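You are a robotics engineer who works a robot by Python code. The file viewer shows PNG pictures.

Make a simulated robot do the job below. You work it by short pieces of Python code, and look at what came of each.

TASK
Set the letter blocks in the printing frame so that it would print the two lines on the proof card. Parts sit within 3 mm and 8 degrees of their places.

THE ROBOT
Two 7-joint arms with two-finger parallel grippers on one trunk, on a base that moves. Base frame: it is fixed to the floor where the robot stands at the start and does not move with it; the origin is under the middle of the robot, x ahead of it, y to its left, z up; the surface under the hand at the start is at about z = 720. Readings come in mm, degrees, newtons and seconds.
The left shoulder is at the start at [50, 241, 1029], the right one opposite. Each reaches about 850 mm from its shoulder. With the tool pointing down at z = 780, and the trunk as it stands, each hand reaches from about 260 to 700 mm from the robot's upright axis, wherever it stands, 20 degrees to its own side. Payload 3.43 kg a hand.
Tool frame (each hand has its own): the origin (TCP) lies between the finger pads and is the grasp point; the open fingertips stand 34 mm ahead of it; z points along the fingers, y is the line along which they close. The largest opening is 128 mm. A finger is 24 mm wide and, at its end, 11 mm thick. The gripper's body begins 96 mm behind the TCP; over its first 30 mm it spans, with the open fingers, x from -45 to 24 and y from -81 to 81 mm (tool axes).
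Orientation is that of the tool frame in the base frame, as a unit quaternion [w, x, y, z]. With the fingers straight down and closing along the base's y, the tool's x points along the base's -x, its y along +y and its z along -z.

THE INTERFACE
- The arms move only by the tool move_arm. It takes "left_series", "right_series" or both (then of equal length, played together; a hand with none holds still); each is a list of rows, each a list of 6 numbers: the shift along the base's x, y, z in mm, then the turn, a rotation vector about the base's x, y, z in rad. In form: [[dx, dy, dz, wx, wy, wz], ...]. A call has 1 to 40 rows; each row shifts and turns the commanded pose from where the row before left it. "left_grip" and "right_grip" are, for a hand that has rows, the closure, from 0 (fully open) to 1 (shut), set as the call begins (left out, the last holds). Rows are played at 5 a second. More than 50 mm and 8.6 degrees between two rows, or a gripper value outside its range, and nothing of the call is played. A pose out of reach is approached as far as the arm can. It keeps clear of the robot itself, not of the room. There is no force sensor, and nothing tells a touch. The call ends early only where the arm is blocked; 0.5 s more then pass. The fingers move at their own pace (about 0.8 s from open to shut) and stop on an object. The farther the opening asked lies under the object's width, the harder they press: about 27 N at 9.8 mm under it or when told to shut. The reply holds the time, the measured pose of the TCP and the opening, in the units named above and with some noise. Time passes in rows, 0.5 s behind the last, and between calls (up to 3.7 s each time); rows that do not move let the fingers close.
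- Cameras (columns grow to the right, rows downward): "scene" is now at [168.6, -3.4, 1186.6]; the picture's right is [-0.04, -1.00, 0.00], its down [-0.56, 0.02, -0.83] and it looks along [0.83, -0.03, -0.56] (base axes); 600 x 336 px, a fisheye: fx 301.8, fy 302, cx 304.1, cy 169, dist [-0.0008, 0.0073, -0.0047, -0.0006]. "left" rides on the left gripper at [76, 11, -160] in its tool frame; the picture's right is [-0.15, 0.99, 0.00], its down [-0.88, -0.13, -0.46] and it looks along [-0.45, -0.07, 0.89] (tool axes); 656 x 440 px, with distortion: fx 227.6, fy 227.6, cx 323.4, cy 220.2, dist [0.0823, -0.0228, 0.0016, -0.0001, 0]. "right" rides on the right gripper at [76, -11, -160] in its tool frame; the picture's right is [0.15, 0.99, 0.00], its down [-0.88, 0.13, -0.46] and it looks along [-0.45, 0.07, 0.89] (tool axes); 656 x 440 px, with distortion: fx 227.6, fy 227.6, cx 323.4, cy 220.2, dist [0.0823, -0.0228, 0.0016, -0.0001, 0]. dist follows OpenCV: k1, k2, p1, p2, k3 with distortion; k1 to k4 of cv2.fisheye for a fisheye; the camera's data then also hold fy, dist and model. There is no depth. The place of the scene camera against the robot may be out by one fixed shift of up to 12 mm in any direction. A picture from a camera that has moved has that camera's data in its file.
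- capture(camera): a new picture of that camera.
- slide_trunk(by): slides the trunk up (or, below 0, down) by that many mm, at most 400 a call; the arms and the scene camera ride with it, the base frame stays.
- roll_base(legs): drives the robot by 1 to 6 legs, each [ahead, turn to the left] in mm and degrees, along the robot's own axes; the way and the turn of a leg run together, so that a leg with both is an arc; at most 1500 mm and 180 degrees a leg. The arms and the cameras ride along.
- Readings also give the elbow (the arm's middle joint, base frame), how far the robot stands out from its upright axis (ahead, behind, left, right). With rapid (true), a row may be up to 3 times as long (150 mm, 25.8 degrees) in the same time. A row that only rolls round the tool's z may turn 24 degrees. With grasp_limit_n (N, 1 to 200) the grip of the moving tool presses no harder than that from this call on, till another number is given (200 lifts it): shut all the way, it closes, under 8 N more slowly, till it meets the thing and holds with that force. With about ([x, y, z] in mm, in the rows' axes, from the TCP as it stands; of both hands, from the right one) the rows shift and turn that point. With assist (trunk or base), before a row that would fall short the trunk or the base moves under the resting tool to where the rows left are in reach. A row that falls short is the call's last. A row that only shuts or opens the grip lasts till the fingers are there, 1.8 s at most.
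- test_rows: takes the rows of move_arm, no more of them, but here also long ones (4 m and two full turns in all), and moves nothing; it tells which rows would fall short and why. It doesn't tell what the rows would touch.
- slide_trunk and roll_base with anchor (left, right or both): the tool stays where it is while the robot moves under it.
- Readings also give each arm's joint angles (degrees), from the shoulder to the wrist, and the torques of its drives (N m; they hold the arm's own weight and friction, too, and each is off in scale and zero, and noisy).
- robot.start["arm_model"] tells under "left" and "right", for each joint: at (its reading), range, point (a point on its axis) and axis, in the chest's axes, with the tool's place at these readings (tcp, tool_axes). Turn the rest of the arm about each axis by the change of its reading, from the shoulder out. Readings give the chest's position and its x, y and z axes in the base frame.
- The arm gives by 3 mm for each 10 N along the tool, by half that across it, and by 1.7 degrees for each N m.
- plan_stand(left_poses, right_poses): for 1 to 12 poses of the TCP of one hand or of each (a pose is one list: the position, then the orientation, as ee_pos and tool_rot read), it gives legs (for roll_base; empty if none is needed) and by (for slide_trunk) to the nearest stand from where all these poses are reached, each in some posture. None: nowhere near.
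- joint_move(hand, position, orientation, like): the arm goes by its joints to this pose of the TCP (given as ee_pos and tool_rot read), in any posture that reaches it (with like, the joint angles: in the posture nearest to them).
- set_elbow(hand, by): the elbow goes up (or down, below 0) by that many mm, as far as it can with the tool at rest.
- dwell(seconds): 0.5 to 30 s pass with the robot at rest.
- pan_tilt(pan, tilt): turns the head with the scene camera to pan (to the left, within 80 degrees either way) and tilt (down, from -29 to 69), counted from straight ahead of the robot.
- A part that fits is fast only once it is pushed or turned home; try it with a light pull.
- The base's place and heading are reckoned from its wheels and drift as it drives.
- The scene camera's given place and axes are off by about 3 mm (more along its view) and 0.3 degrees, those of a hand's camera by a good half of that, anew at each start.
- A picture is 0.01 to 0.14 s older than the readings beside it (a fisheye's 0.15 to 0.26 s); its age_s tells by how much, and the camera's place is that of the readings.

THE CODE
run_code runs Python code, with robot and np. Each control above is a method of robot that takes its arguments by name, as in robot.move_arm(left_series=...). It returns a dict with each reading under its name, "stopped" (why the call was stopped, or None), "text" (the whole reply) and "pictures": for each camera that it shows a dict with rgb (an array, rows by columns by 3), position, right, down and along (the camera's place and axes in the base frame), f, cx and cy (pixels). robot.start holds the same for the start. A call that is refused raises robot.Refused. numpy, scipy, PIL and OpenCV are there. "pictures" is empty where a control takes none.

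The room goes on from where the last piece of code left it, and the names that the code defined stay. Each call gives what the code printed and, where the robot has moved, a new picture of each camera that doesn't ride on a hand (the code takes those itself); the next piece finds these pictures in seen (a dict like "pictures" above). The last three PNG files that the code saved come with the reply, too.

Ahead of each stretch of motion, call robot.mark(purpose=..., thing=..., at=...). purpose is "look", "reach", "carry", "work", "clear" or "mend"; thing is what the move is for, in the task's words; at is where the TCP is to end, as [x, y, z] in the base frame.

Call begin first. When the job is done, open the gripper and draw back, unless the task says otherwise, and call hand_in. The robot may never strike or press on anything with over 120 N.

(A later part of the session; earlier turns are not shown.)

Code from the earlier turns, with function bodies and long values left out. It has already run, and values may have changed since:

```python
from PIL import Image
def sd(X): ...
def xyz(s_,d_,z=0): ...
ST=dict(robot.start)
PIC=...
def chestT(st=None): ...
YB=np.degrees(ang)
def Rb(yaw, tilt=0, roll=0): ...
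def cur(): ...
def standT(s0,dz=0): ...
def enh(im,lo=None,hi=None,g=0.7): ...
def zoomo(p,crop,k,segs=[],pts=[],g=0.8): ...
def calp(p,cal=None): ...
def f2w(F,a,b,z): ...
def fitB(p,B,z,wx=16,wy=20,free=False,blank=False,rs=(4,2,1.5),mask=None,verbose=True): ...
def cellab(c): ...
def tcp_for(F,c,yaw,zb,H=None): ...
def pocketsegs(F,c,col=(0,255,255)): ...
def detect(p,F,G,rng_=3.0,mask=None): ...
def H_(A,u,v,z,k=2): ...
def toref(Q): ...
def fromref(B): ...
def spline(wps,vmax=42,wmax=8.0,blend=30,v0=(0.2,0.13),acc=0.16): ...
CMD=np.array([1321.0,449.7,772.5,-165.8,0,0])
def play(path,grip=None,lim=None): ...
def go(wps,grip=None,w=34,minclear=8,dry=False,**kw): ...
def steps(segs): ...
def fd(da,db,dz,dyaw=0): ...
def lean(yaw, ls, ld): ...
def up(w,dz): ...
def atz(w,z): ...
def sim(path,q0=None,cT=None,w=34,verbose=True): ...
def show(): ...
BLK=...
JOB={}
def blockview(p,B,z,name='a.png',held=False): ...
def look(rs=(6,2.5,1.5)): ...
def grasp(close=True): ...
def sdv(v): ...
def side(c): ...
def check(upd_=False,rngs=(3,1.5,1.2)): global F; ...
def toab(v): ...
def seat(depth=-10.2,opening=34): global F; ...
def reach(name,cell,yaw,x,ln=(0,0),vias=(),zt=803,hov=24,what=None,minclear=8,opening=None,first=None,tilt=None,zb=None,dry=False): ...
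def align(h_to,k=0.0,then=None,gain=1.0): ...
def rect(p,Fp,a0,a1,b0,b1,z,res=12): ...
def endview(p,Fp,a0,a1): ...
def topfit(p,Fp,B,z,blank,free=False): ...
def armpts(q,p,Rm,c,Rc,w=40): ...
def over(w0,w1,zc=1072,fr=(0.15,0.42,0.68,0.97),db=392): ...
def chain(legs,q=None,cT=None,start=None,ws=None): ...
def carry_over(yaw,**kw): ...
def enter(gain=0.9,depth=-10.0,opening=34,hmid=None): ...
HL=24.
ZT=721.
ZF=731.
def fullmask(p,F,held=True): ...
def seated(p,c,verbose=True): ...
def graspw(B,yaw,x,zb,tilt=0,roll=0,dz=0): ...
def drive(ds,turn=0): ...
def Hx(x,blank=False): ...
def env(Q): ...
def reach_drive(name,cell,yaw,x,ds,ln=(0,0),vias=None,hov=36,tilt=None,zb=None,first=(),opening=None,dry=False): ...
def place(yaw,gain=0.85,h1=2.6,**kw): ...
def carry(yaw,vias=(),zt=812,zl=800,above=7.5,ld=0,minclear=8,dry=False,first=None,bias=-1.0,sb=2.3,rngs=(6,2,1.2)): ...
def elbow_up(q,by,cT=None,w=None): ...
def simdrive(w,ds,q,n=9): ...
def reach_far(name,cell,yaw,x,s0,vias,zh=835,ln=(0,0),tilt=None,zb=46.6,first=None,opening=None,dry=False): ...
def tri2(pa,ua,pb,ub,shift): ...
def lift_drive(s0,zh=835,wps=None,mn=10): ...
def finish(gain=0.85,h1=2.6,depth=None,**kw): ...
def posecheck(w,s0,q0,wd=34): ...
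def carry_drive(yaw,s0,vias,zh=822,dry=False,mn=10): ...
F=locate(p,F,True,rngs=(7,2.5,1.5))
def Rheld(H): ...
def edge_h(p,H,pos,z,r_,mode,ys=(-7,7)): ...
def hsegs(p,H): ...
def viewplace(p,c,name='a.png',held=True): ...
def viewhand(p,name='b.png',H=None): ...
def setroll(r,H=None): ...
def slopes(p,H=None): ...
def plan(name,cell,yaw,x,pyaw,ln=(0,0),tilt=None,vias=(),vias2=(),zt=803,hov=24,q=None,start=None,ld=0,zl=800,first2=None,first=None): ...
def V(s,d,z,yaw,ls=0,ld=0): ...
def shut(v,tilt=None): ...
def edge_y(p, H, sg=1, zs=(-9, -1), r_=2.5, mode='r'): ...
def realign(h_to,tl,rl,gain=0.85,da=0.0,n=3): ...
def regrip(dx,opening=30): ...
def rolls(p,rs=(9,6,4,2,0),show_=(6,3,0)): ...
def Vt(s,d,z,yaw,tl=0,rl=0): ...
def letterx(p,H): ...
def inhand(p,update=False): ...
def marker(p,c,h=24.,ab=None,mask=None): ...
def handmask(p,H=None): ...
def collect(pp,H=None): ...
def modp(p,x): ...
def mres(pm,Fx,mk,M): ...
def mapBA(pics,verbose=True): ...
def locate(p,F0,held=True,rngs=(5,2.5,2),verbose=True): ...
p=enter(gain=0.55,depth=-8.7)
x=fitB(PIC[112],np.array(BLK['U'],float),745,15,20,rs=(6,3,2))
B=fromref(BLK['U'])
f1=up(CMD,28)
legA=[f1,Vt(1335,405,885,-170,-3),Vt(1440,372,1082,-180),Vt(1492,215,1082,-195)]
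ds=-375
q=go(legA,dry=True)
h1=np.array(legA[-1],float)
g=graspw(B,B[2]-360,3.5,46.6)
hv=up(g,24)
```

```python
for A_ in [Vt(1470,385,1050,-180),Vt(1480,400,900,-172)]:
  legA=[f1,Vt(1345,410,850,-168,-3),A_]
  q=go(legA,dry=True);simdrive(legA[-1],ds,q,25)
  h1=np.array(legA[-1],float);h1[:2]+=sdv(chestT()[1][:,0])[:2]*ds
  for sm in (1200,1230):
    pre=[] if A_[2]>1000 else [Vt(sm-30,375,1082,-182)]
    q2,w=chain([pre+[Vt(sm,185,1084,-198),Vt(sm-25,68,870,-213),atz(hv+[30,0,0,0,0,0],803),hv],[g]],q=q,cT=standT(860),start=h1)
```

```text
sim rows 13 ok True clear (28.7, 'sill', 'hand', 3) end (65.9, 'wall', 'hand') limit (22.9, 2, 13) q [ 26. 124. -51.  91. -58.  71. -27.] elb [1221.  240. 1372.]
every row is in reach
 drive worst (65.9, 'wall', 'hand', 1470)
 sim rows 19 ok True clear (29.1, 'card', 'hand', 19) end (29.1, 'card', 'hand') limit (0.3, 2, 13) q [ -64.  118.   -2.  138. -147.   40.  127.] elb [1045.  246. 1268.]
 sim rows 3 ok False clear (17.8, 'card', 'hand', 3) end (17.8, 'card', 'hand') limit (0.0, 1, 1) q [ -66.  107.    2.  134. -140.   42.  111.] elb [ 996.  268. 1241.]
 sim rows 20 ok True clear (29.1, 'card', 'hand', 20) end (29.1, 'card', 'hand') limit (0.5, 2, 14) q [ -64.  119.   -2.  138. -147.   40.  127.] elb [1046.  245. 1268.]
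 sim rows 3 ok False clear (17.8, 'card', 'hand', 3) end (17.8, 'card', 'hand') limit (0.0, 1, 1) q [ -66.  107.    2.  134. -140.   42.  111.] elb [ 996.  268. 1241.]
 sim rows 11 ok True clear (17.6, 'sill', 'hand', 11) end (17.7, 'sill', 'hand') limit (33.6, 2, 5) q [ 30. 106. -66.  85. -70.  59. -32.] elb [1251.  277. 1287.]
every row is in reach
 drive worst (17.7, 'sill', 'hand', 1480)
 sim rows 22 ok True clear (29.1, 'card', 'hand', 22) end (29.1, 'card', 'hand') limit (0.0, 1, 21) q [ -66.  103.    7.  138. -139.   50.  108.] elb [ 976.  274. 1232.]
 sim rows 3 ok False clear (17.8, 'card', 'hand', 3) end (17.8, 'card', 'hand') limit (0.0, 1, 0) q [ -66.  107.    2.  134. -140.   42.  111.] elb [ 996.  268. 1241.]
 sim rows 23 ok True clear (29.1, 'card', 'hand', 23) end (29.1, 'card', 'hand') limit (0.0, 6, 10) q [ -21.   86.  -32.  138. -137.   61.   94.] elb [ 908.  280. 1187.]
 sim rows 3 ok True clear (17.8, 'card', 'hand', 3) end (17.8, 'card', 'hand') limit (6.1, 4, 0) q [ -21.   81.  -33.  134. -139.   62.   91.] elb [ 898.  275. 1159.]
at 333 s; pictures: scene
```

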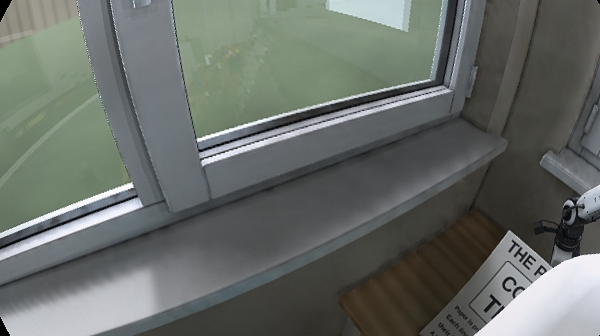

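```python
g=graspw(B,B[2]-360,3.5,46.6);hv=up(g,30);ds=-372
h0=hv.copy();h0[:2]-=sdv(chestT()[1][:,0])[:2]*ds;h0[1]-=8
legA=[f1,V(1420,415,808,-135,0,0),V(1555,345,803,-96,-8),V(1553,190,800,-94,-8.5),V(1535,90,798,-108,-7),V(1470,56,798,-160,-2),h0]
q=go(legA,dry=True);simdrive(h0,ds,q,25);print(h0.round(1))
for s0_ in (848,863,878):
    h2=h0.copy();h2[:2]+=sdv(chestT()[1][:,0])[:2]*(s0_-1235)
    chain([[hv],[g]],q=q,cT=standT(s0_),start=h2)
```

```text
sim rows 32 ok True clear (16.9, 'card', 'hand', 14) end (39.4, 'card', 'hand') limit (4.2, 4, 32) q [  27.   88.  -81.  140. -137.   61.   98.] elb [1296.  284. 1194.]
every row is in reach
 drive worst (39.0, 'card', 'hand', 1046)
[1418.    61.   797.6 -213.2    0.     0. ]
 sim rows 2 ok True clear (31.5, 'pencils', 'hand', 0) end (32.0, 'card', 'hand') limit (4.2, 4, 0) q [  28.   88.  -79.  137. -134.   60.   94.] elb [ 911.  280. 1194.]
 sim rows 3 ok True clear (17.8, 'card', 'hand', 3) end (17.8, 'card', 'hand') limit (6.6, 4, 0) q [  26.   84.  -81.  133. -137.   58.   95.] elb [ 919.  277. 1174.]
 sim rows 2 ok True clear (32.0, 'card', 'hand', 2) end (32.0, 'card', 'hand') limit (4.2, 4, 0) q [  27.   89.  -81.  139. -137.   59.   96.] elb [ 921.  281. 1201.]
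 sim rows 3 ok True clear (17.8, 'card', 'hand', 3) end (17.8, 'card', 'hand') limit (4.8, 4, 0) q [  25.   85.  -82.  134. -140.   57.   98.] elb [ 929.  278. 1180.]
 sim rows 2 ok True clear (32.0, 'card', 'hand', 2) end (32.0, 'card', 'hand') limit (3.2, 4, 2) q [  25.   91.  -82.  141. -140.   57.   98.] elb [ 932.  282. 1208.]
 sim rows 3 ok True clear (17.8, 'card', 'hand', 3) end (17.8, 'card', 'hand') limit (3.2, 4, 0) q [  23.   86.  -84.  136. -144.   56.  100.] elb [ 940.  279. 1185.]
at 333 s; pictures: scene
```

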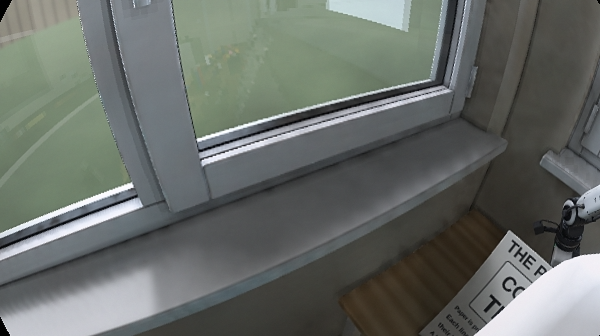

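```python
B=fromref(BLK['U']);JOB.clear();JOB.update(name='U',cell='b2',blank=False,h=HL,zb=45.8,x=3.5,ln=(0,0),B=B,yaw=B[2]-360,tilt=None,what='letter block U')
robot.mark(purpose="reach",thing=JOB['what'],at=xyz(*g[:3]).tolist())
go(legA,minclear=14);p=drive(ds)
p=look((9,4,2,1.5));pU=p
Image.fromarray(enh(p['f32'])).resize((1312,880),Image.BICUBIC).save('b.png')
```

```text
sim rows 32 ok True clear (16.9, 'card', 'hand', 14) end (39.4, 'card', 'hand') limit (4.2, 4, 32) q [  27.   88.  -81.  140. -137.   61.   98.] elb [1296.  284. 1194.]
 t 340.0 at [1419.2   62.4  799.9 -213.4    0.    -0.2] w 34.7 q [24.2, 87.3, -77.1, 139.6, -136.4, 61.4, 97.2] elb [1299.  282. 1196.] chest [1235. -266. 1225.] clear 37.1 ('card', 'hand')
 t 343.1 at [1042.    59.6  799.8 -213.8   -0.4   -0.3] w 34.7 q [24.3, 87.3, -77.0, 139.3, -135.8, 61.2, 96.6] elb [ 916.  283. 1194.] chest [ 862. -271. 1223.] clear 34.4 ('pencils', 'hand')
 heading -1.23 out [285.0, 280.0, 607.0, 612.0]
block [1045.22   68.8   147.19   15.04   19.56] n 20 res 0.15
 block vs hand [7.79 5.82] yaw 1.0 cmd-read [-1.82  0.07 -3.39  0.12]
at 343 s; pictures: scene, a.png, b.png
```

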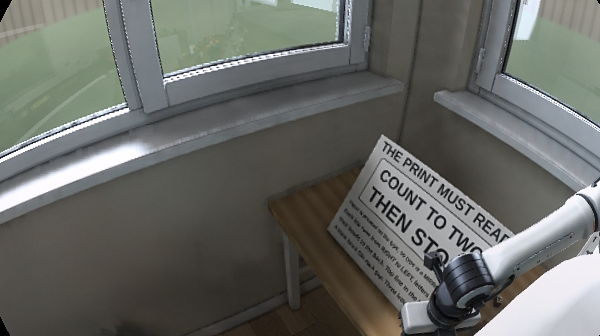

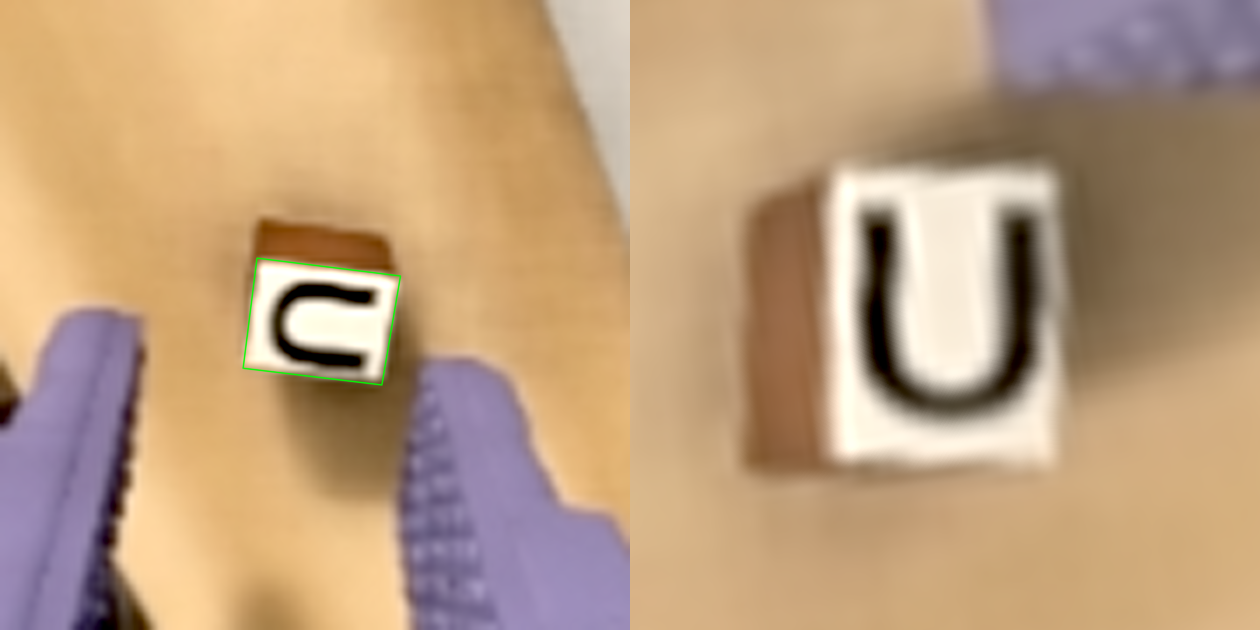

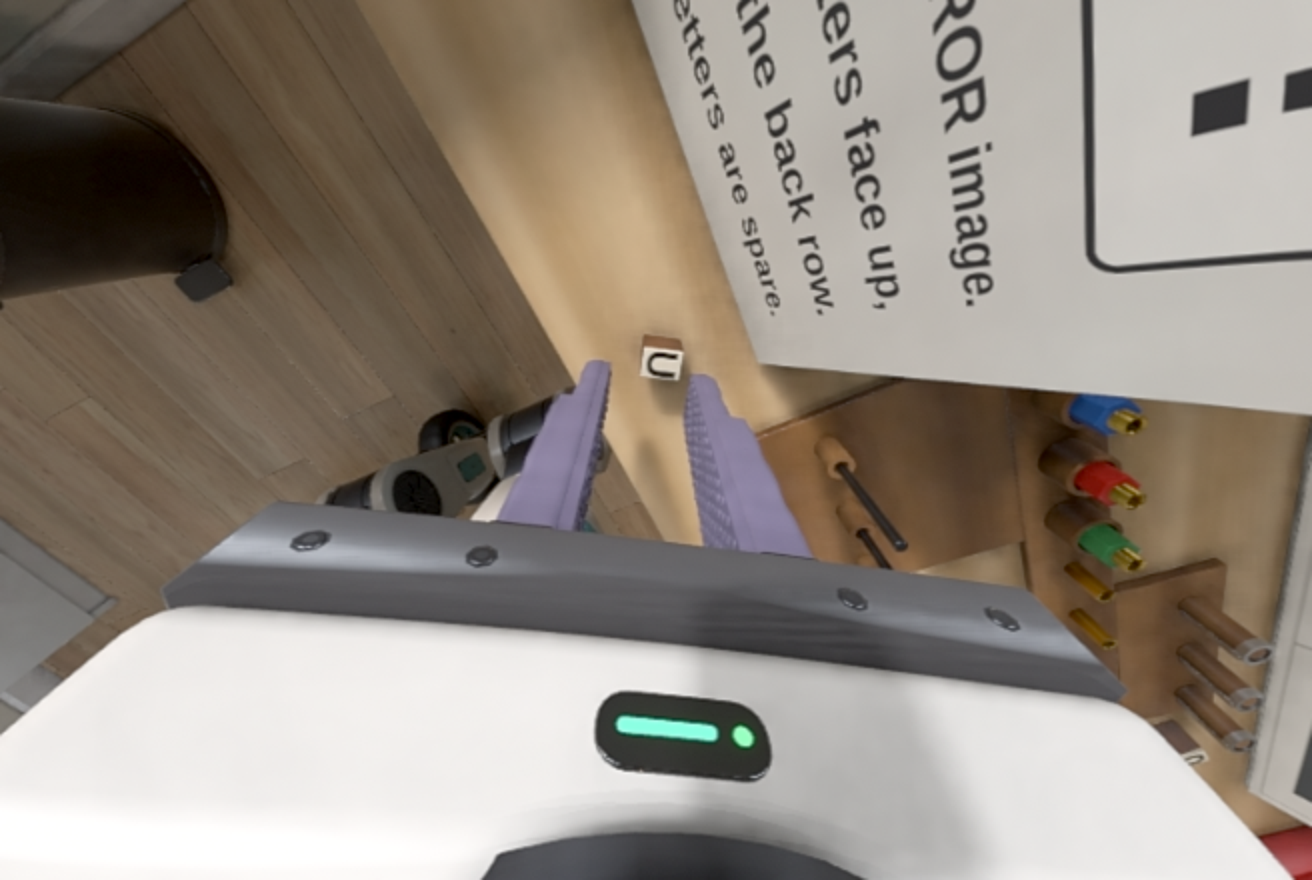

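```python
F=F+np.array([-3.5,1.8,0]);ok=grasp()
```

```text
sim rows 4 ok True clear (17.2, 'card', 'hand', 4) end (17.2, 'card', 'hand') limit (4.6, 4, 0) q [  22.   85.  -79.  134. -141.   57.   96.] elb [ 921.  278. 1180.]
 t 344.9 at [1043.5   67.9  770.4 -213.    -0.4   -0.4] w 34.7 q [22.2, 84.4, -78.4, 133.9, -138.5, 58.0, 95.2] elb [ 918.  279. 1178.] chest [ 862. -271. 1223.] clear 15.9 ('card', 'hand')
block [1045.57   69.2   147.21   15.05   19.45] n 20 res 0.19
 foot in tool [ 3.08 -0.14 48.97]
grip t 346.3 w 19.7 None
 in hand: far top -0.40 (23) near top -0.10 (88) foot 1.10 (0) -> -0.25
 slopes near,far,foot [(1.7, 81), (0.6, 13), (-17.2, 2)]
 held {'x': np.float64(2.825394656234453), 'y': 0.0, 'zb': 48.969349312922716, 'h': 24.0, 'tilt': 0.3987064125180471, 'blank': False}
at 346 s; pictures: scene, a.png, b.png
```

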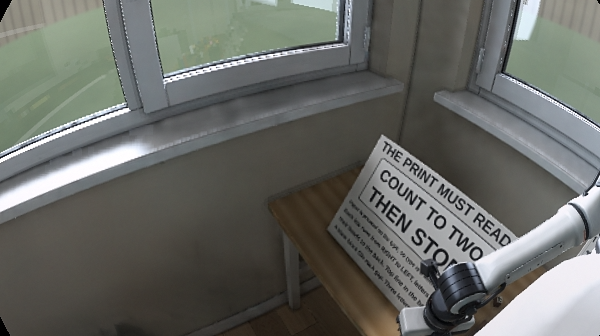

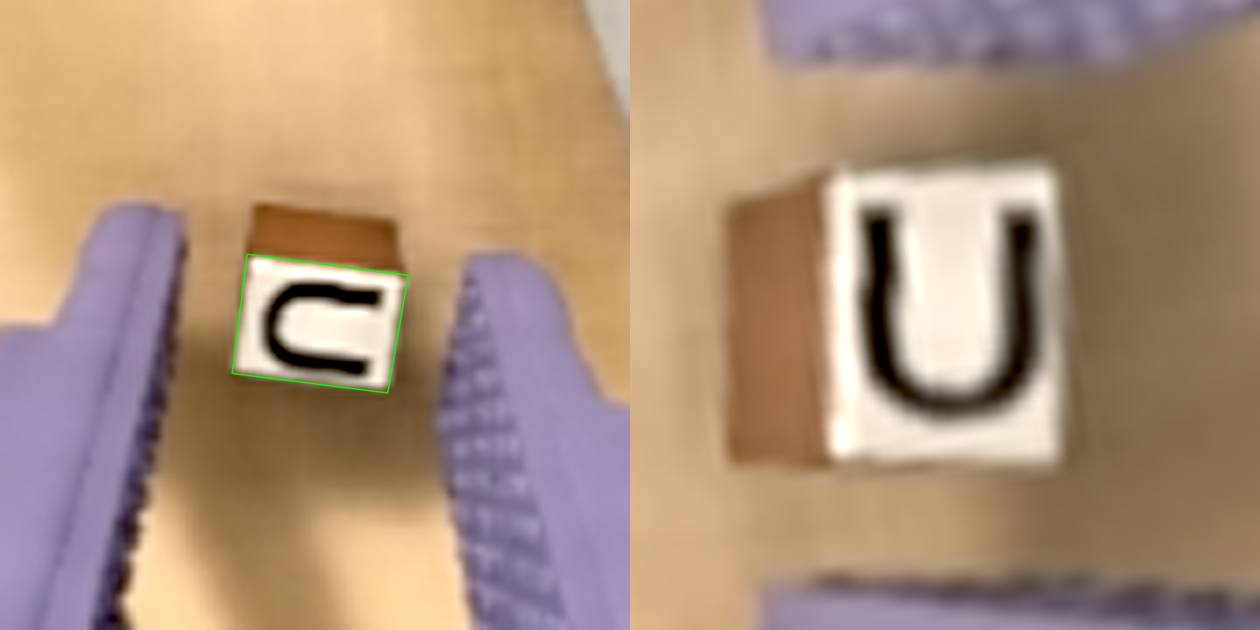

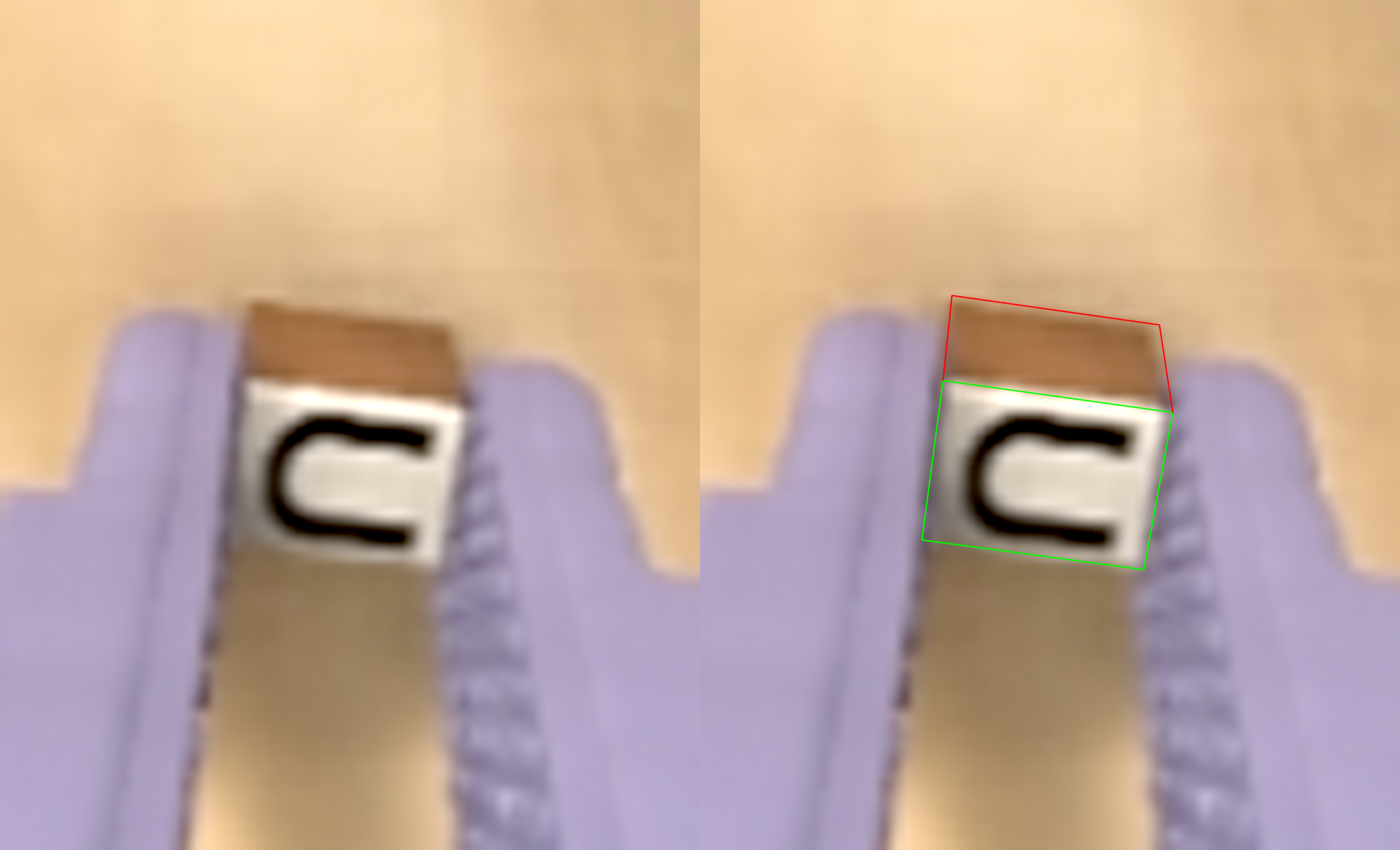

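```python
def carry_drive(yaw,s0,vias,zh=822,dry=False,mn=10,off=(0,0),turn=0):
    ds=s0-sd(chestT()[0])[0];yaw=F[2]+180*round((yaw-F[2])/180)
    tg=tcp_for(F,JOB['cell'],yaw,ZF);h1=atz(tg,zh);h1[:2]+=off;h0=h1.copy();h0[:2]-=sdv(chestT()[1][:,0])[:2]*ds
    wps=list(vias)+[h0];q=go(wps,w=20,dry=True);cl=simdrive(h0,ds,q,25);print(h0.round())
    chain([[atz(tg,812),tg]],q=q,cT=standT(s0),start=h1,ws=[20])
    if dry: return
    assert cl>mn
    robot.mark(purpose="carry",thing=JOB['what']+" into its pocket in the printing frame",at=xyz(*tg[:3]).tolist())
    go(wps,w=20);return drive(ds,turn)
vsU=[atz(CMD+[5,-3,0,0,0,0],800),[1160,60,870,-205,0,0],[1185,185,1095,-190,0,0],[1170,372,1095,-178,0,0],[1150,405,890,-168,0,0]]
carry_drive(-166,970,vsU,dry=True,off=(0,-28),zh=820)
```

```text
sim rows 24 ok True clear (22.4, 'card', 'hand', 0) end (31.0, 'sill', 'hand') limit (5.7, 4, 2) q [ 43.  85. -75.  59. -76.  62. -45.] elb [ 935.  279. 1194.]
every row is in reach
 drive worst (30.3, 'sill', 'hand', 1249)
[1150.  435.  820. -166.   -0.    0.]
 sim rows 5 ok True clear (18.4, 'sill', 'wrist', 3) end (18.4, 'sill', 'wrist') limit (38.1, 4, 5) q [ 42.  75. -74.  40. -72.  62. -57.] elb [1077.  270. 1154.]
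at 346 s; pictures: scene
```

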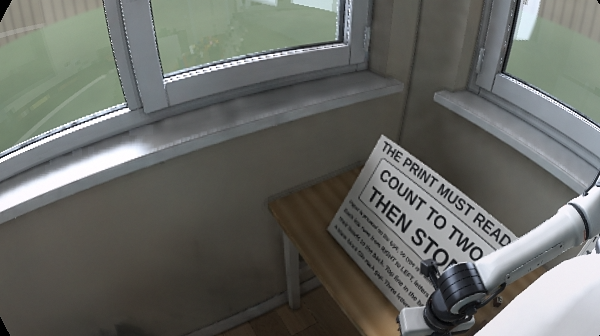

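```python
p=carry_drive(-166,970,vsU,off=(0,-28),zh=820,turn=0.8)
F0=F.copy();F=locate(p,F,True,rngs=(7,2.5,1.5));print(F0,F);inhand(p)
q_=calp(dict(p,tool=p['tool2']))
Image.fromarray(zoomo(q_,(200,0,460,280),4,sum([pocketsegs(p['F'],c) for c in ['b0','b1','b2','b11']],[]),[(o[1:],(255,0,0)) for o in p['obs']],g=.65)).save('b.png');pU2=p
```

```text
sim rows 24 ok True clear (22.4, 'card', 'hand', 0) end (31.0, 'sill', 'hand') limit (5.7, 4, 2) q [ 43.  85. -75.  59. -76.  62. -45.] elb [ 935.  279. 1194.]
every row is in reach
 drive worst (30.3, 'sill', 'hand', 1249)
[1150.  435.  820. -166.   -0.    0.]
 sim rows 5 ok True clear (18.4, 'sill', 'wrist', 3) end (18.4, 'sill', 'wrist') limit (38.1, 4, 5) q [ 42.  75. -74.  40. -72.  62. -57.] elb [1077.  270. 1154.]
 sim rows 24 ok True clear (22.4, 'card', 'hand', 0) end (31.0, 'sill', 'hand') limit (5.7, 4, 2) q [ 43.  85. -75.  59. -76.  62. -45.] elb [ 935.  279. 1194.]
 t 351.6 at [1153.8  434.9  825.6 -166.1   -0.9   -0.4] w 19.7 q [41.2, 84.7, -70.2, 59.5, -79.0, 63.6, -43.6] elb [ 935.  279. 1192.] chest [ 861. -270. 1222.] clear 28.6 ('sill', 'hand')
 t 353.6 at [1270.8  432.9  823.1 -165.3   -1.    -0.3] w 19.7 q [41.2, 84.6, -70.2, 59.4, -79.0, 63.6, -43.6] elb [1052.  282. 1190.] chest [ 968. -268. 1223.] clear 32.6 ('sill', 'hand')
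 heading -0.53 out [408.0, 280.0, 607.0, 766.0]
frame [1318.45  426.2    14.06] dz,tilts [-0.14  0.04  0.08] n [ 1 17] marks 8 res 0.09
[1320.74  424.62   14.21] [1318.45  426.2    14.06]
 in hand: far top 0.00 (19) near top 0.40 (56) foot -0.10 (23) -> 0.20
at 354 s; pictures: scene, b.png
```

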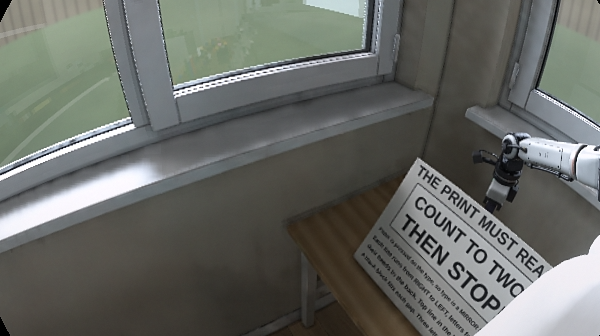

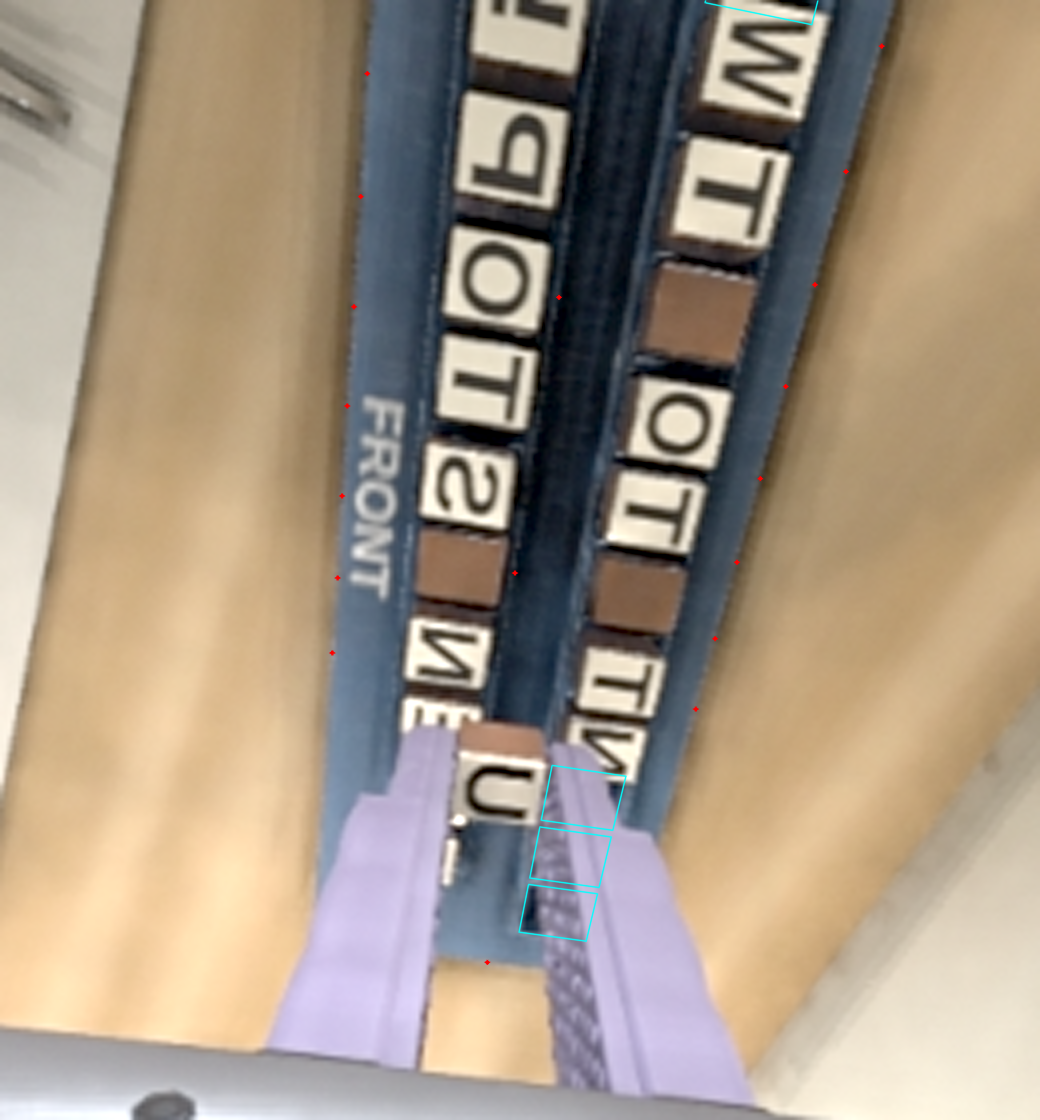

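```python
p=carry(-166,first=[],zt=811,above=6,sb=2.5,bias=-0.5,minclear=12,rngs=(4,2,1.2))
```

```text
sim rows 4 ok True clear (18.2, 'sill', 'wrist', 4) end (18.2, 'sill', 'wrist') limit (42.1, 4, 4) q [ 39.  79. -71.  44. -73.  62. -55.] elb [1067.  275. 1166.]
 t 355.1 at [1257.2  465.7  801.9 -165.8   -0.9   -0.4] w 19.7 q [39.4, 79.2, -70.0, 45.1, -74.9, 63.2, -53.9] elb [1067.  277. 1168.] chest [ 968. -268. 1223.] clear 22.5 ('sill', 'wrist')
frame [1318.16  426.65   13.97] dz,tilts [-0.18  0.03  0.27] n [ 3 22] marks 5 res 0.12
 in hand: far top 0.10 (33) near top 0.50 (48) foot -0.10 (26) -> 0.03
 ERR a,b,h,yaw [-0.37  0.6  11.56  0.12] cmd-read [-2.29 -0.41 -5.77 -0.02] tq [4.88, 9.88, 4.43, -2.42, -0.02, 0.04, -0.04]
at 355 s; pictures: scene, a.png
```

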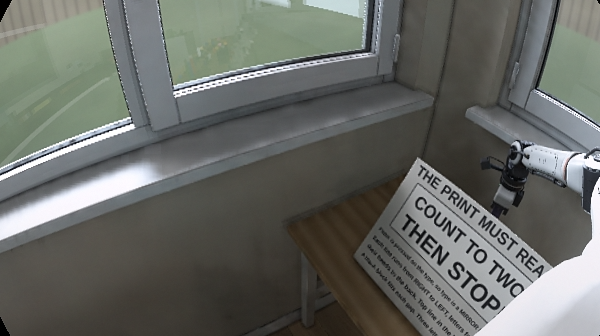

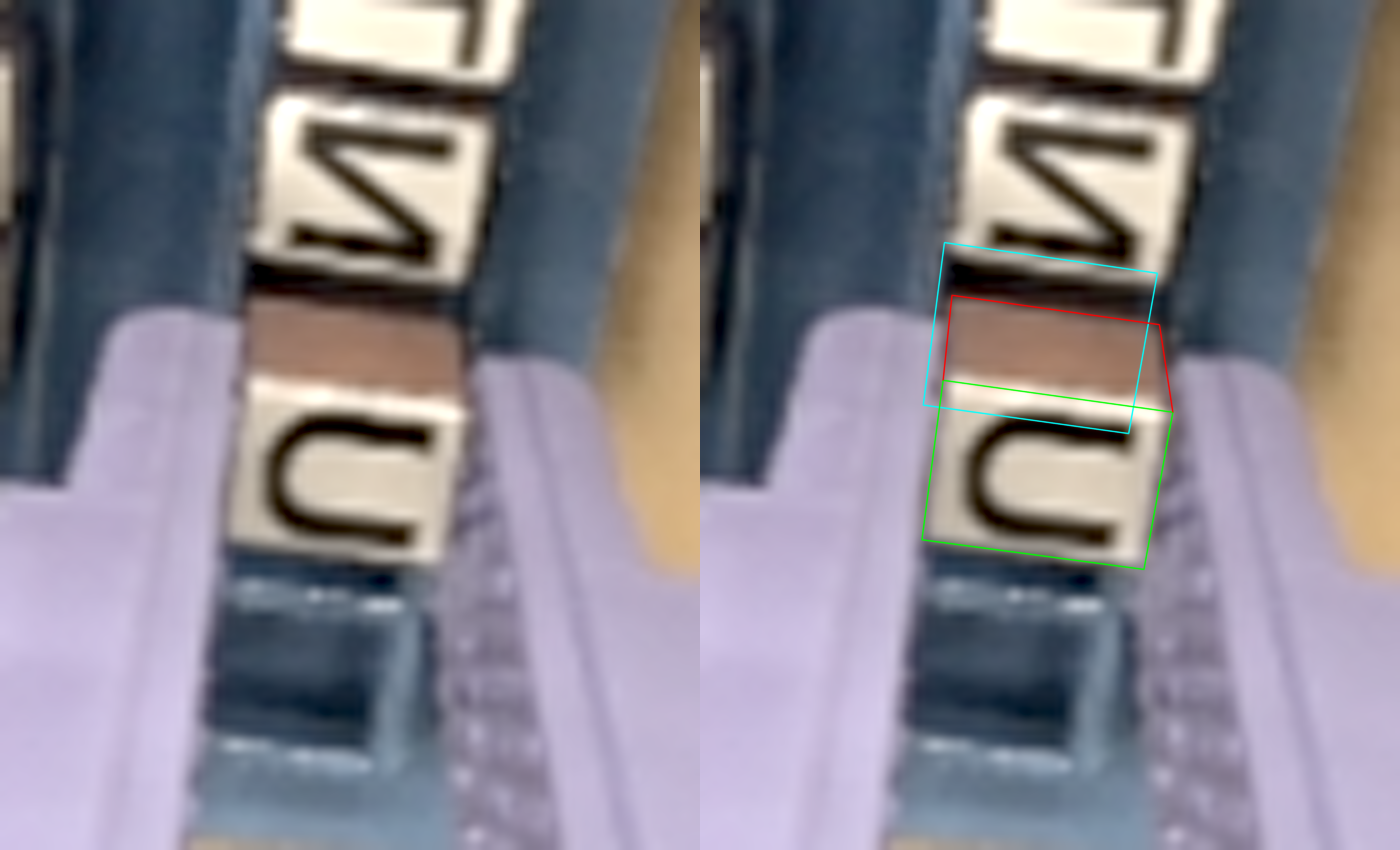

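```python
p=align(4.8,gain=0.8)
```

```text
in hand: far top 0.00 (36) near top 0.40 (42) foot -0.40 (14) -> 0.20
 ERR a,b,h,yaw [ 0.18 -1.2   4.5   0.16] cmd-read [-1.87  0.51 -5.44 -0.11] tq [4.81, 9.71, 4.3, -2.48, -0.12, -0.02, 0.0]
at 356 s; pictures: scene, a.png
```

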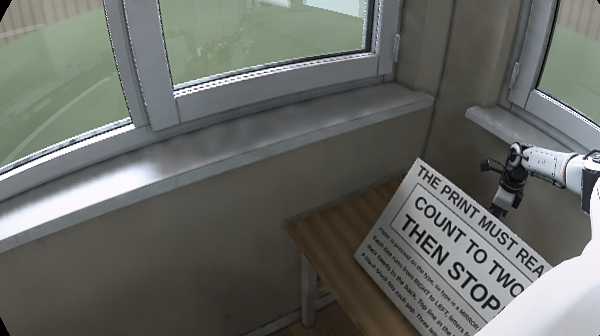

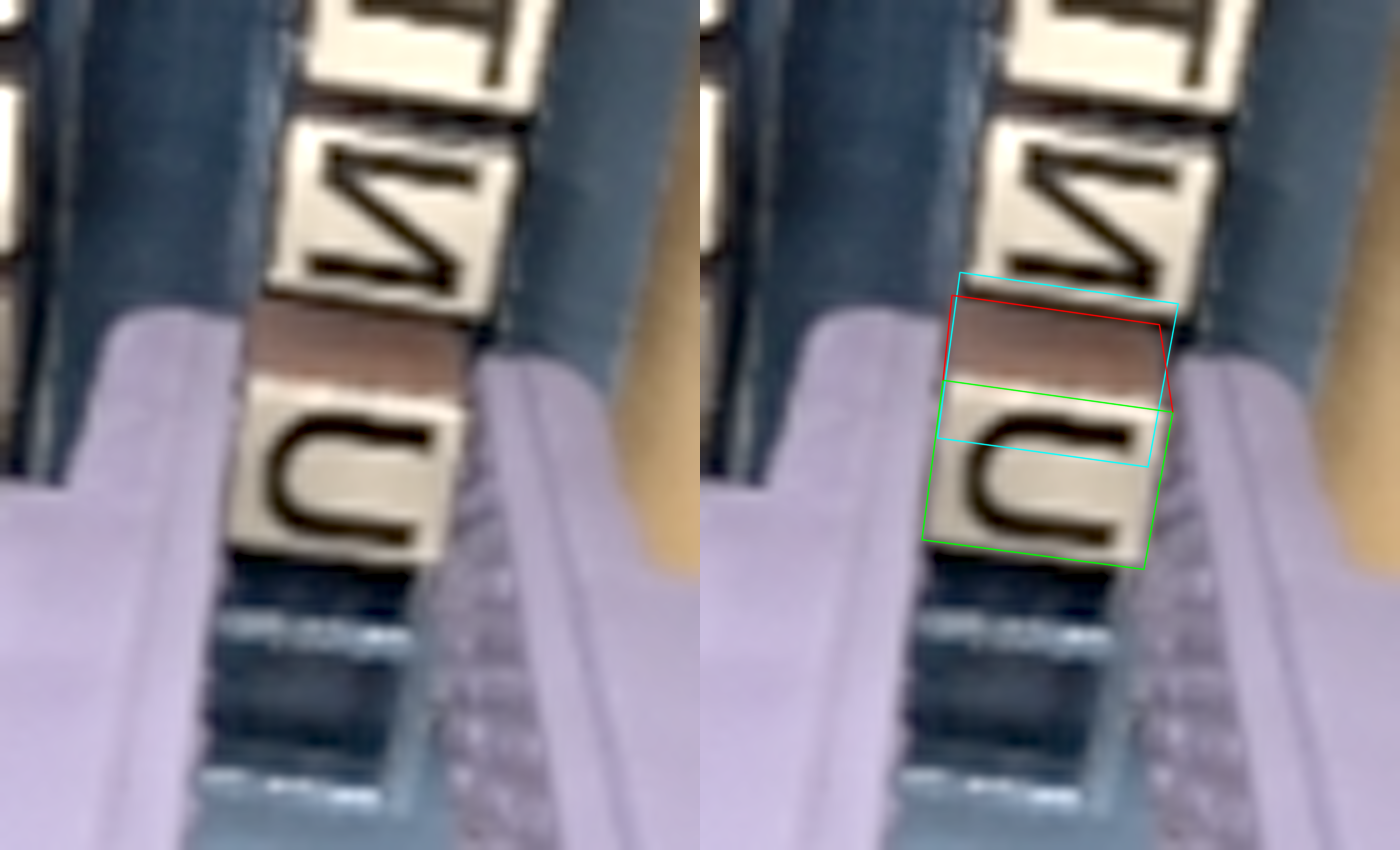

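```python
p=enter(gain=0.8,depth=-8.8)
```

```text
in hand: far top 0.00 (31) near top 0.40 (32) foot 0.60 (41) -> 0.20
 ERR a,b,h,yaw [-0.88 -0.27 -4.51  0.06] cmd-read [-0.82  0.6  -3.43 -0.14] tq [5.1, 9.36, 4.16, -2.85, -0.09, 0.06, -0.05]
 in hand: far top 0.00 (31) near top 0.40 (32) foot 0.60 (41) -> 0.20
 in hand: far top 0.00 (27) near top -0.10 (27) foot -1.80 (57) -> -0.05
 ERR a,b,h,yaw [ 0.28  0.85 -8.55  0.08] cmd-read [-2.79 -0.9  -5.   -0.16] tq [4.73, 9.71, 4.08, -2.31, -0.13, -0.05, 0.01]
grip t 358.5 w 34.6 None
 seated b2 [0.28 0.55] turn -1.3
at 359 s; pictures: scene, a.png
```

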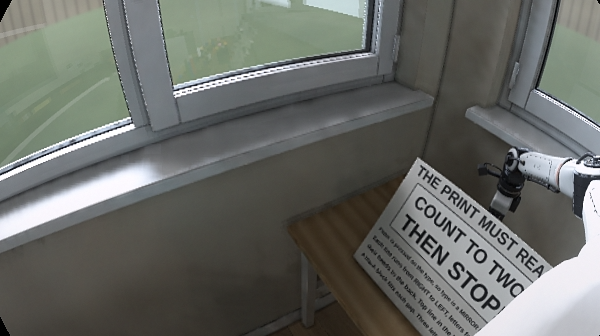

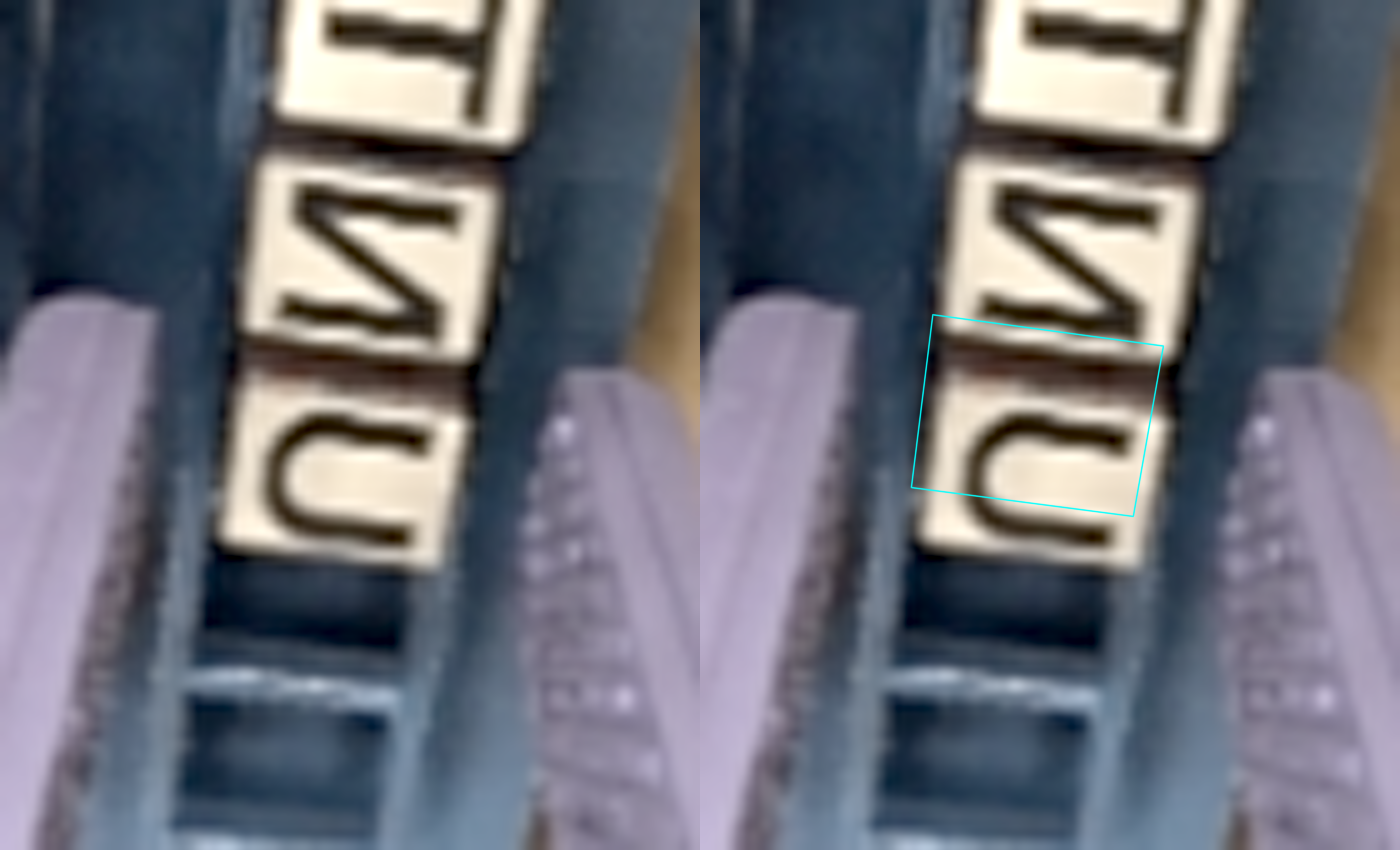

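```python
pUs=p;print(CMD,ST['right_joint angles'])
for yaw in (-270,-90):
  for s0_ in (700,670):
    print(yaw,s0_)
    m=lambda t:-166+(yaw+166)*t
    reach_far('Ob','b1',yaw,3.5,s0_,[Vt(1090,405,815,m(0.2)),Vt(935,345,845,m(0.7))],zh=858,dry=True)
```

```text
[1254.14  467.    775.24 -165.94   -0.4     0.  ] [38.3, 75.9, -70.0, 40.6, -74.0, 62.0, -55.7]
-270 700
 sim rows 19 ok True clear (15.4, 'card', 'hand', 15) end (17.9, 'pencils', 'hand') limit (7.1, 4, 19) q [  25.  131. -126.  137.  -19.  -11.   -4.] elb [ 923.  217. 1392.]
every row is in reach
 drive worst (17.2, 'pencils', 'hand', 819)
 sim rows 6 ok True clear (29.0, 'pencils', 'hand', 6) end (29.0, 'pencils', 'hand') limit (5.0, 3, 6) q [  43.  113. -142.  125.  -20.  -20.    1.] elb [ 660.  261. 1292.]
-270 670
 sim rows 19 ok True clear (-2.6, 'card', 'hand', 15) end (18.2, 'pencils', 'hand') limit (5.2, 4, 19) q [  17.  128. -115.  139.  -15.  -13.   -0.] elb [ 954.  228. 1391.]
every row is in reach
 drive worst (17.1, 'pencils', 'hand', 813)
 sim rows 6 ok True clear (29.0, 'pencils', 'hand', 6) end (29.0, 'pencils', 'hand') limit (5.2, 4, 0) q [  28.  108. -126.  127.  -18.  -22.    6.] elb [ 667.  270. 1289.]
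-90 700
 sim rows 17 ok True clear (0.8, 'card', 'hand', 9) end (24.7, 'pencils', 'hand') limit (8.3, 4, 17) q [   2.  123. -114.  136.  -61.  -20. -134.] elb [ 999.  242. 1379.]
every row is in reach
 drive worst (24.1, 'pencils', 'hand', 819)
 sim rows 6 ok True clear (29.1, 'pencils', 'hand', 6) end (29.1, 'pencils', 'hand') limit (8.3, 4, 0) q [  -1.  103. -109.  124.  -45.  -28. -143.] elb [ 739.  277. 1276.]
-90 670
 sim rows 17 ok True clear (-1.0, 'card', 'hand', 13) end (17.7, 'card', 'hand') limit (6.5, 4, 17) q [  -9.  124. -100.  138.  -56.  -22. -132.] elb [1034.  243. 1377.]
every row is in reach
 drive worst (17.7, 'card', 'hand', 949)
 sim rows 6 ok True clear (29.1, 'pencils', 'hand', 6) end (29.1, 'pencils', 'hand') limit (6.5, 4, 0) q [ -16.  104.  -90.  126.  -39.  -27. -145.] elb [ 731.  276. 1279.]
at 359 s; pictures: scene
```

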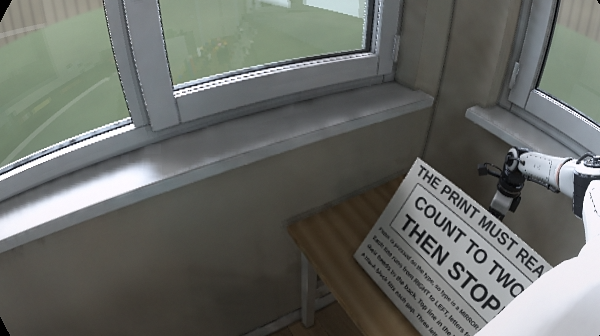

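```python
def lane(name,yaw,x,s0_,lyaw=-270,dl=338,zh=830,vias=None,dry=True,cell=None,hov=26,zb=45.8,v2=None):
    B=fromref(BLK[name]);yaw=B[2]+180*round((yaw-B[2])/180);g=graspw(B,yaw,x,zb);hv=up(g,hov);ds=s0_-sd(chestT()[0])[0]
    h1=np.array([g[0],dl,zh,lyaw,0,0]);h0=h1.copy();h0[:2]-=sdv(chestT()[1][:,0])[:2]*ds
    m=lambda t:CMD[3]+(lyaw-CMD[3])*t
    wps=[atz(CMD,803)]+(vias if vias is not None else [Vt(CMD[0]-45,410,810,m(0.25)),Vt((CMD[0]+h0[0])/2-30,375,822,m(0.65))])+[h0]
    print(name,'yaw',yaw,'s0',s0_,h0.round())
    q=go(wps,dry=True);cl=simdrive(h0,ds,q,25)
    v2=[Vt(g[0],g[1]+25,zh-4,lyaw+(yaw-lyaw)*0.85)] if v2 is None else v2
    q,w=chain([v2+[hv],[g]],q=q,cT=standT(s0_),start=h1)
    if dry: return q,g
    assert cl>12
    robot.mark(purpose="reach",thing='letter block '+name[0],at=xyz(*g[:3]).tolist())
    go(wps,minclear=12);drive(ds,-(ST['robot x, y, heading'][2]-YB+0.3) if abs(ST['robot x, y, heading'][2]-YB+0.3)>0.6 else 0)
    return reach(name,cell,yaw,x,vias=v2,first=[],zt=0,hov=hov,zb=zb,minclear=12)
for s0_ in (600,560,520): lane('Ob',-270,3.5,s0_)
```

```text
Ob yaw -270.34969757563897 s0 600 [1019.  341.  830. -270.    0.    0.]
 sim rows 18 ok True clear (18.3, 'sill', 'wrist', 0) end (28.1, 'card', 'hand') limit (27.7, 2, 18) q [ 22. 119. -99. 106. -49.  18.  42.] elb [ 960.  253. 1347.]
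every row is in reach
 drive worst (21.5, 'misc', 'hand', 652)
 sim rows 9 ok True clear (19.2, 'misc', 'hand', 3) end (41.9, 'pencils', 'hand') limit (11.6, 4, 7) q [-42. 116. -58. 132. -30. -26.  41.] elb [ 734.  257. 1307.]
 sim rows 3 ok True clear (28.8, 'pencils', 'hand', 3) end (28.8, 'pencils', 'hand') limit (11.9, 4, 0) q [-47. 111. -52. 128. -25. -26.  36.] elb [ 726.  266. 1281.]
Ob yaw -270.34969757563897 s0 560 [1059.  342.  830. -270.    0.    0.]
 sim rows 18 ok True clear (18.3, 'sill', 'wrist', 0) end (27.9, 'card', 'hand') limit (29.6, 2, 18) q [ 18. 117. -91. 105. -57.  21.  54.] elb [ 973.  258. 1341.]
every row is in reach
 drive worst (21.5, 'misc', 'hand', 652)
 sim rows 9 ok True clear (19.2, 'misc', 'hand', 3) end (41.9, 'pencils', 'hand') limit (5.3, 1, 9) q [-61. 129. -42. 131. -39. -28.  65.] elb [ 773.  221. 1300.]
 sim rows 3 ok True clear (28.8, 'pencils', 'hand', 3) end (28.8, 'pencils', 'hand') limit (0.0, 1, 2) q [-66. 125. -36. 127. -34. -28.  59.] elb [ 764.  233. 1276.]
Ob yaw -270.34969757563897 s0 520 [1099.  342.  830. -270.    0.    0.]
 sim rows 18 ok True clear (18.3, 'sill', 'wrist', 0) end (27.7, 'card', 'hand') limit (32.2, 2, 18) q [ 18. 115. -84. 103. -64.  27.  64.] elb [ 979.  263. 1330.]
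every row is in reach
 drive worst (21.5, 'misc', 'hand', 652)
 sim rows 9 ok True clear (19.2, 'misc', 'hand', 3) end (41.9, 'pencils', 'hand') limit (14.3, 4, 7) q [  12.  107.  -81.  129. -133.   30.  140.] elb [ 552.  271. 1296.]
 sim rows 3 ok True clear (28.8, 'pencils', 'hand', 3) end (28.8, 'pencils', 'hand') limit (14.6, 4, 0) q [  13.  103.  -83.  126. -137.   30.  142.] elb [ 557.  277. 1270.]
at 359 s; pictures: scene
```

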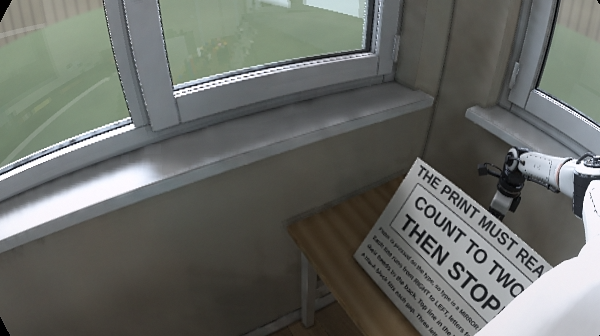

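```python
for s0_ in (510,490,470): lane('Ob',-270,3.5,s0_)
```

```text
Ob yaw -270.34969757563897 s0 510 [1109.  342.  830. -270.    0.    0.]
 sim rows 18 ok True clear (18.3, 'sill', 'wrist', 0) end (27.6, 'card', 'hand') limit (33.0, 2, 18) q [ 19. 114. -83. 103. -66.  28.  66.] elb [ 980.  265. 1326.]
every row is in reach
 drive worst (21.5, 'misc', 'hand', 652)
 sim rows 9 ok True clear (19.2, 'misc', 'hand', 3) end (41.9, 'pencils', 'hand') limit (15.0, 4, 7) q [  12.  107.  -79.  129. -130.   31.  138.] elb [ 544.  272. 1293.]
 sim rows 3 ok True clear (28.8, 'pencils', 'hand', 3) end (28.8, 'pencils', 'hand') limit (15.2, 4, 0) q [  12.  102.  -80.  125. -134.   31.  140.] elb [ 549.  277. 1267.]
Ob yaw -270.34969757563897 s0 490 [1129.  342.  830. -270.    0.    0.]
 sim rows 18 ok True clear (18.3, 'sill', 'wrist', 0) end (27.5, 'card', 'hand') limit (34.8, 2, 18) q [ 20. 112. -80. 102. -69.  32.  70.] elb [ 982.  268. 1317.]
every row is in reach
 drive worst (21.5, 'misc', 'hand', 652)
 sim rows 9 ok True clear (19.2, 'misc', 'hand', 3) end (41.9, 'pencils', 'hand') limit (16.5, 4, 7) q [  13.  105.  -75.  127. -125.   34.  134.] elb [ 526.  274. 1284.]
 sim rows 3 ok True clear (28.8, 'pencils', 'hand', 3) end (28.8, 'pencils', 'hand') limit (16.7, 4, 0) q [  13.  100.  -77.  124. -128.   34.  136.] elb [ 532.  278. 1259.]
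Ob yaw -270.34969757563897 s0 470 [1149.  343.  830. -270.    0.    0.]
 sim rows 18 ok True clear (18.3, 'sill', 'wrist', 0) end (27.4, 'card', 'hand') limit (36.9, 2, 18) q [ 22. 110. -77. 100. -72.  35.  73.] elb [ 984.  271. 1307.]
every row is in reach
 drive worst (21.5, 'misc', 'hand', 652)
 sim rows 9 ok True clear (19.2, 'misc', 'hand', 3) end (41.9, 'pencils', 'hand') limit (18.2, 4, 7) q [  15.  103.  -73.  126. -120.   37.  130.] elb [ 508.  276. 1274.]
 sim rows 3 ok True clear (28.8, 'pencils', 'hand', 3) end (28.8, 'pencils', 'hand') limit (18.5, 4, 0) q [  14.   98.  -74.  122. -124.   37.  132.] elb [ 514.  279. 1250.]
at 359 s; pictures: scene
```

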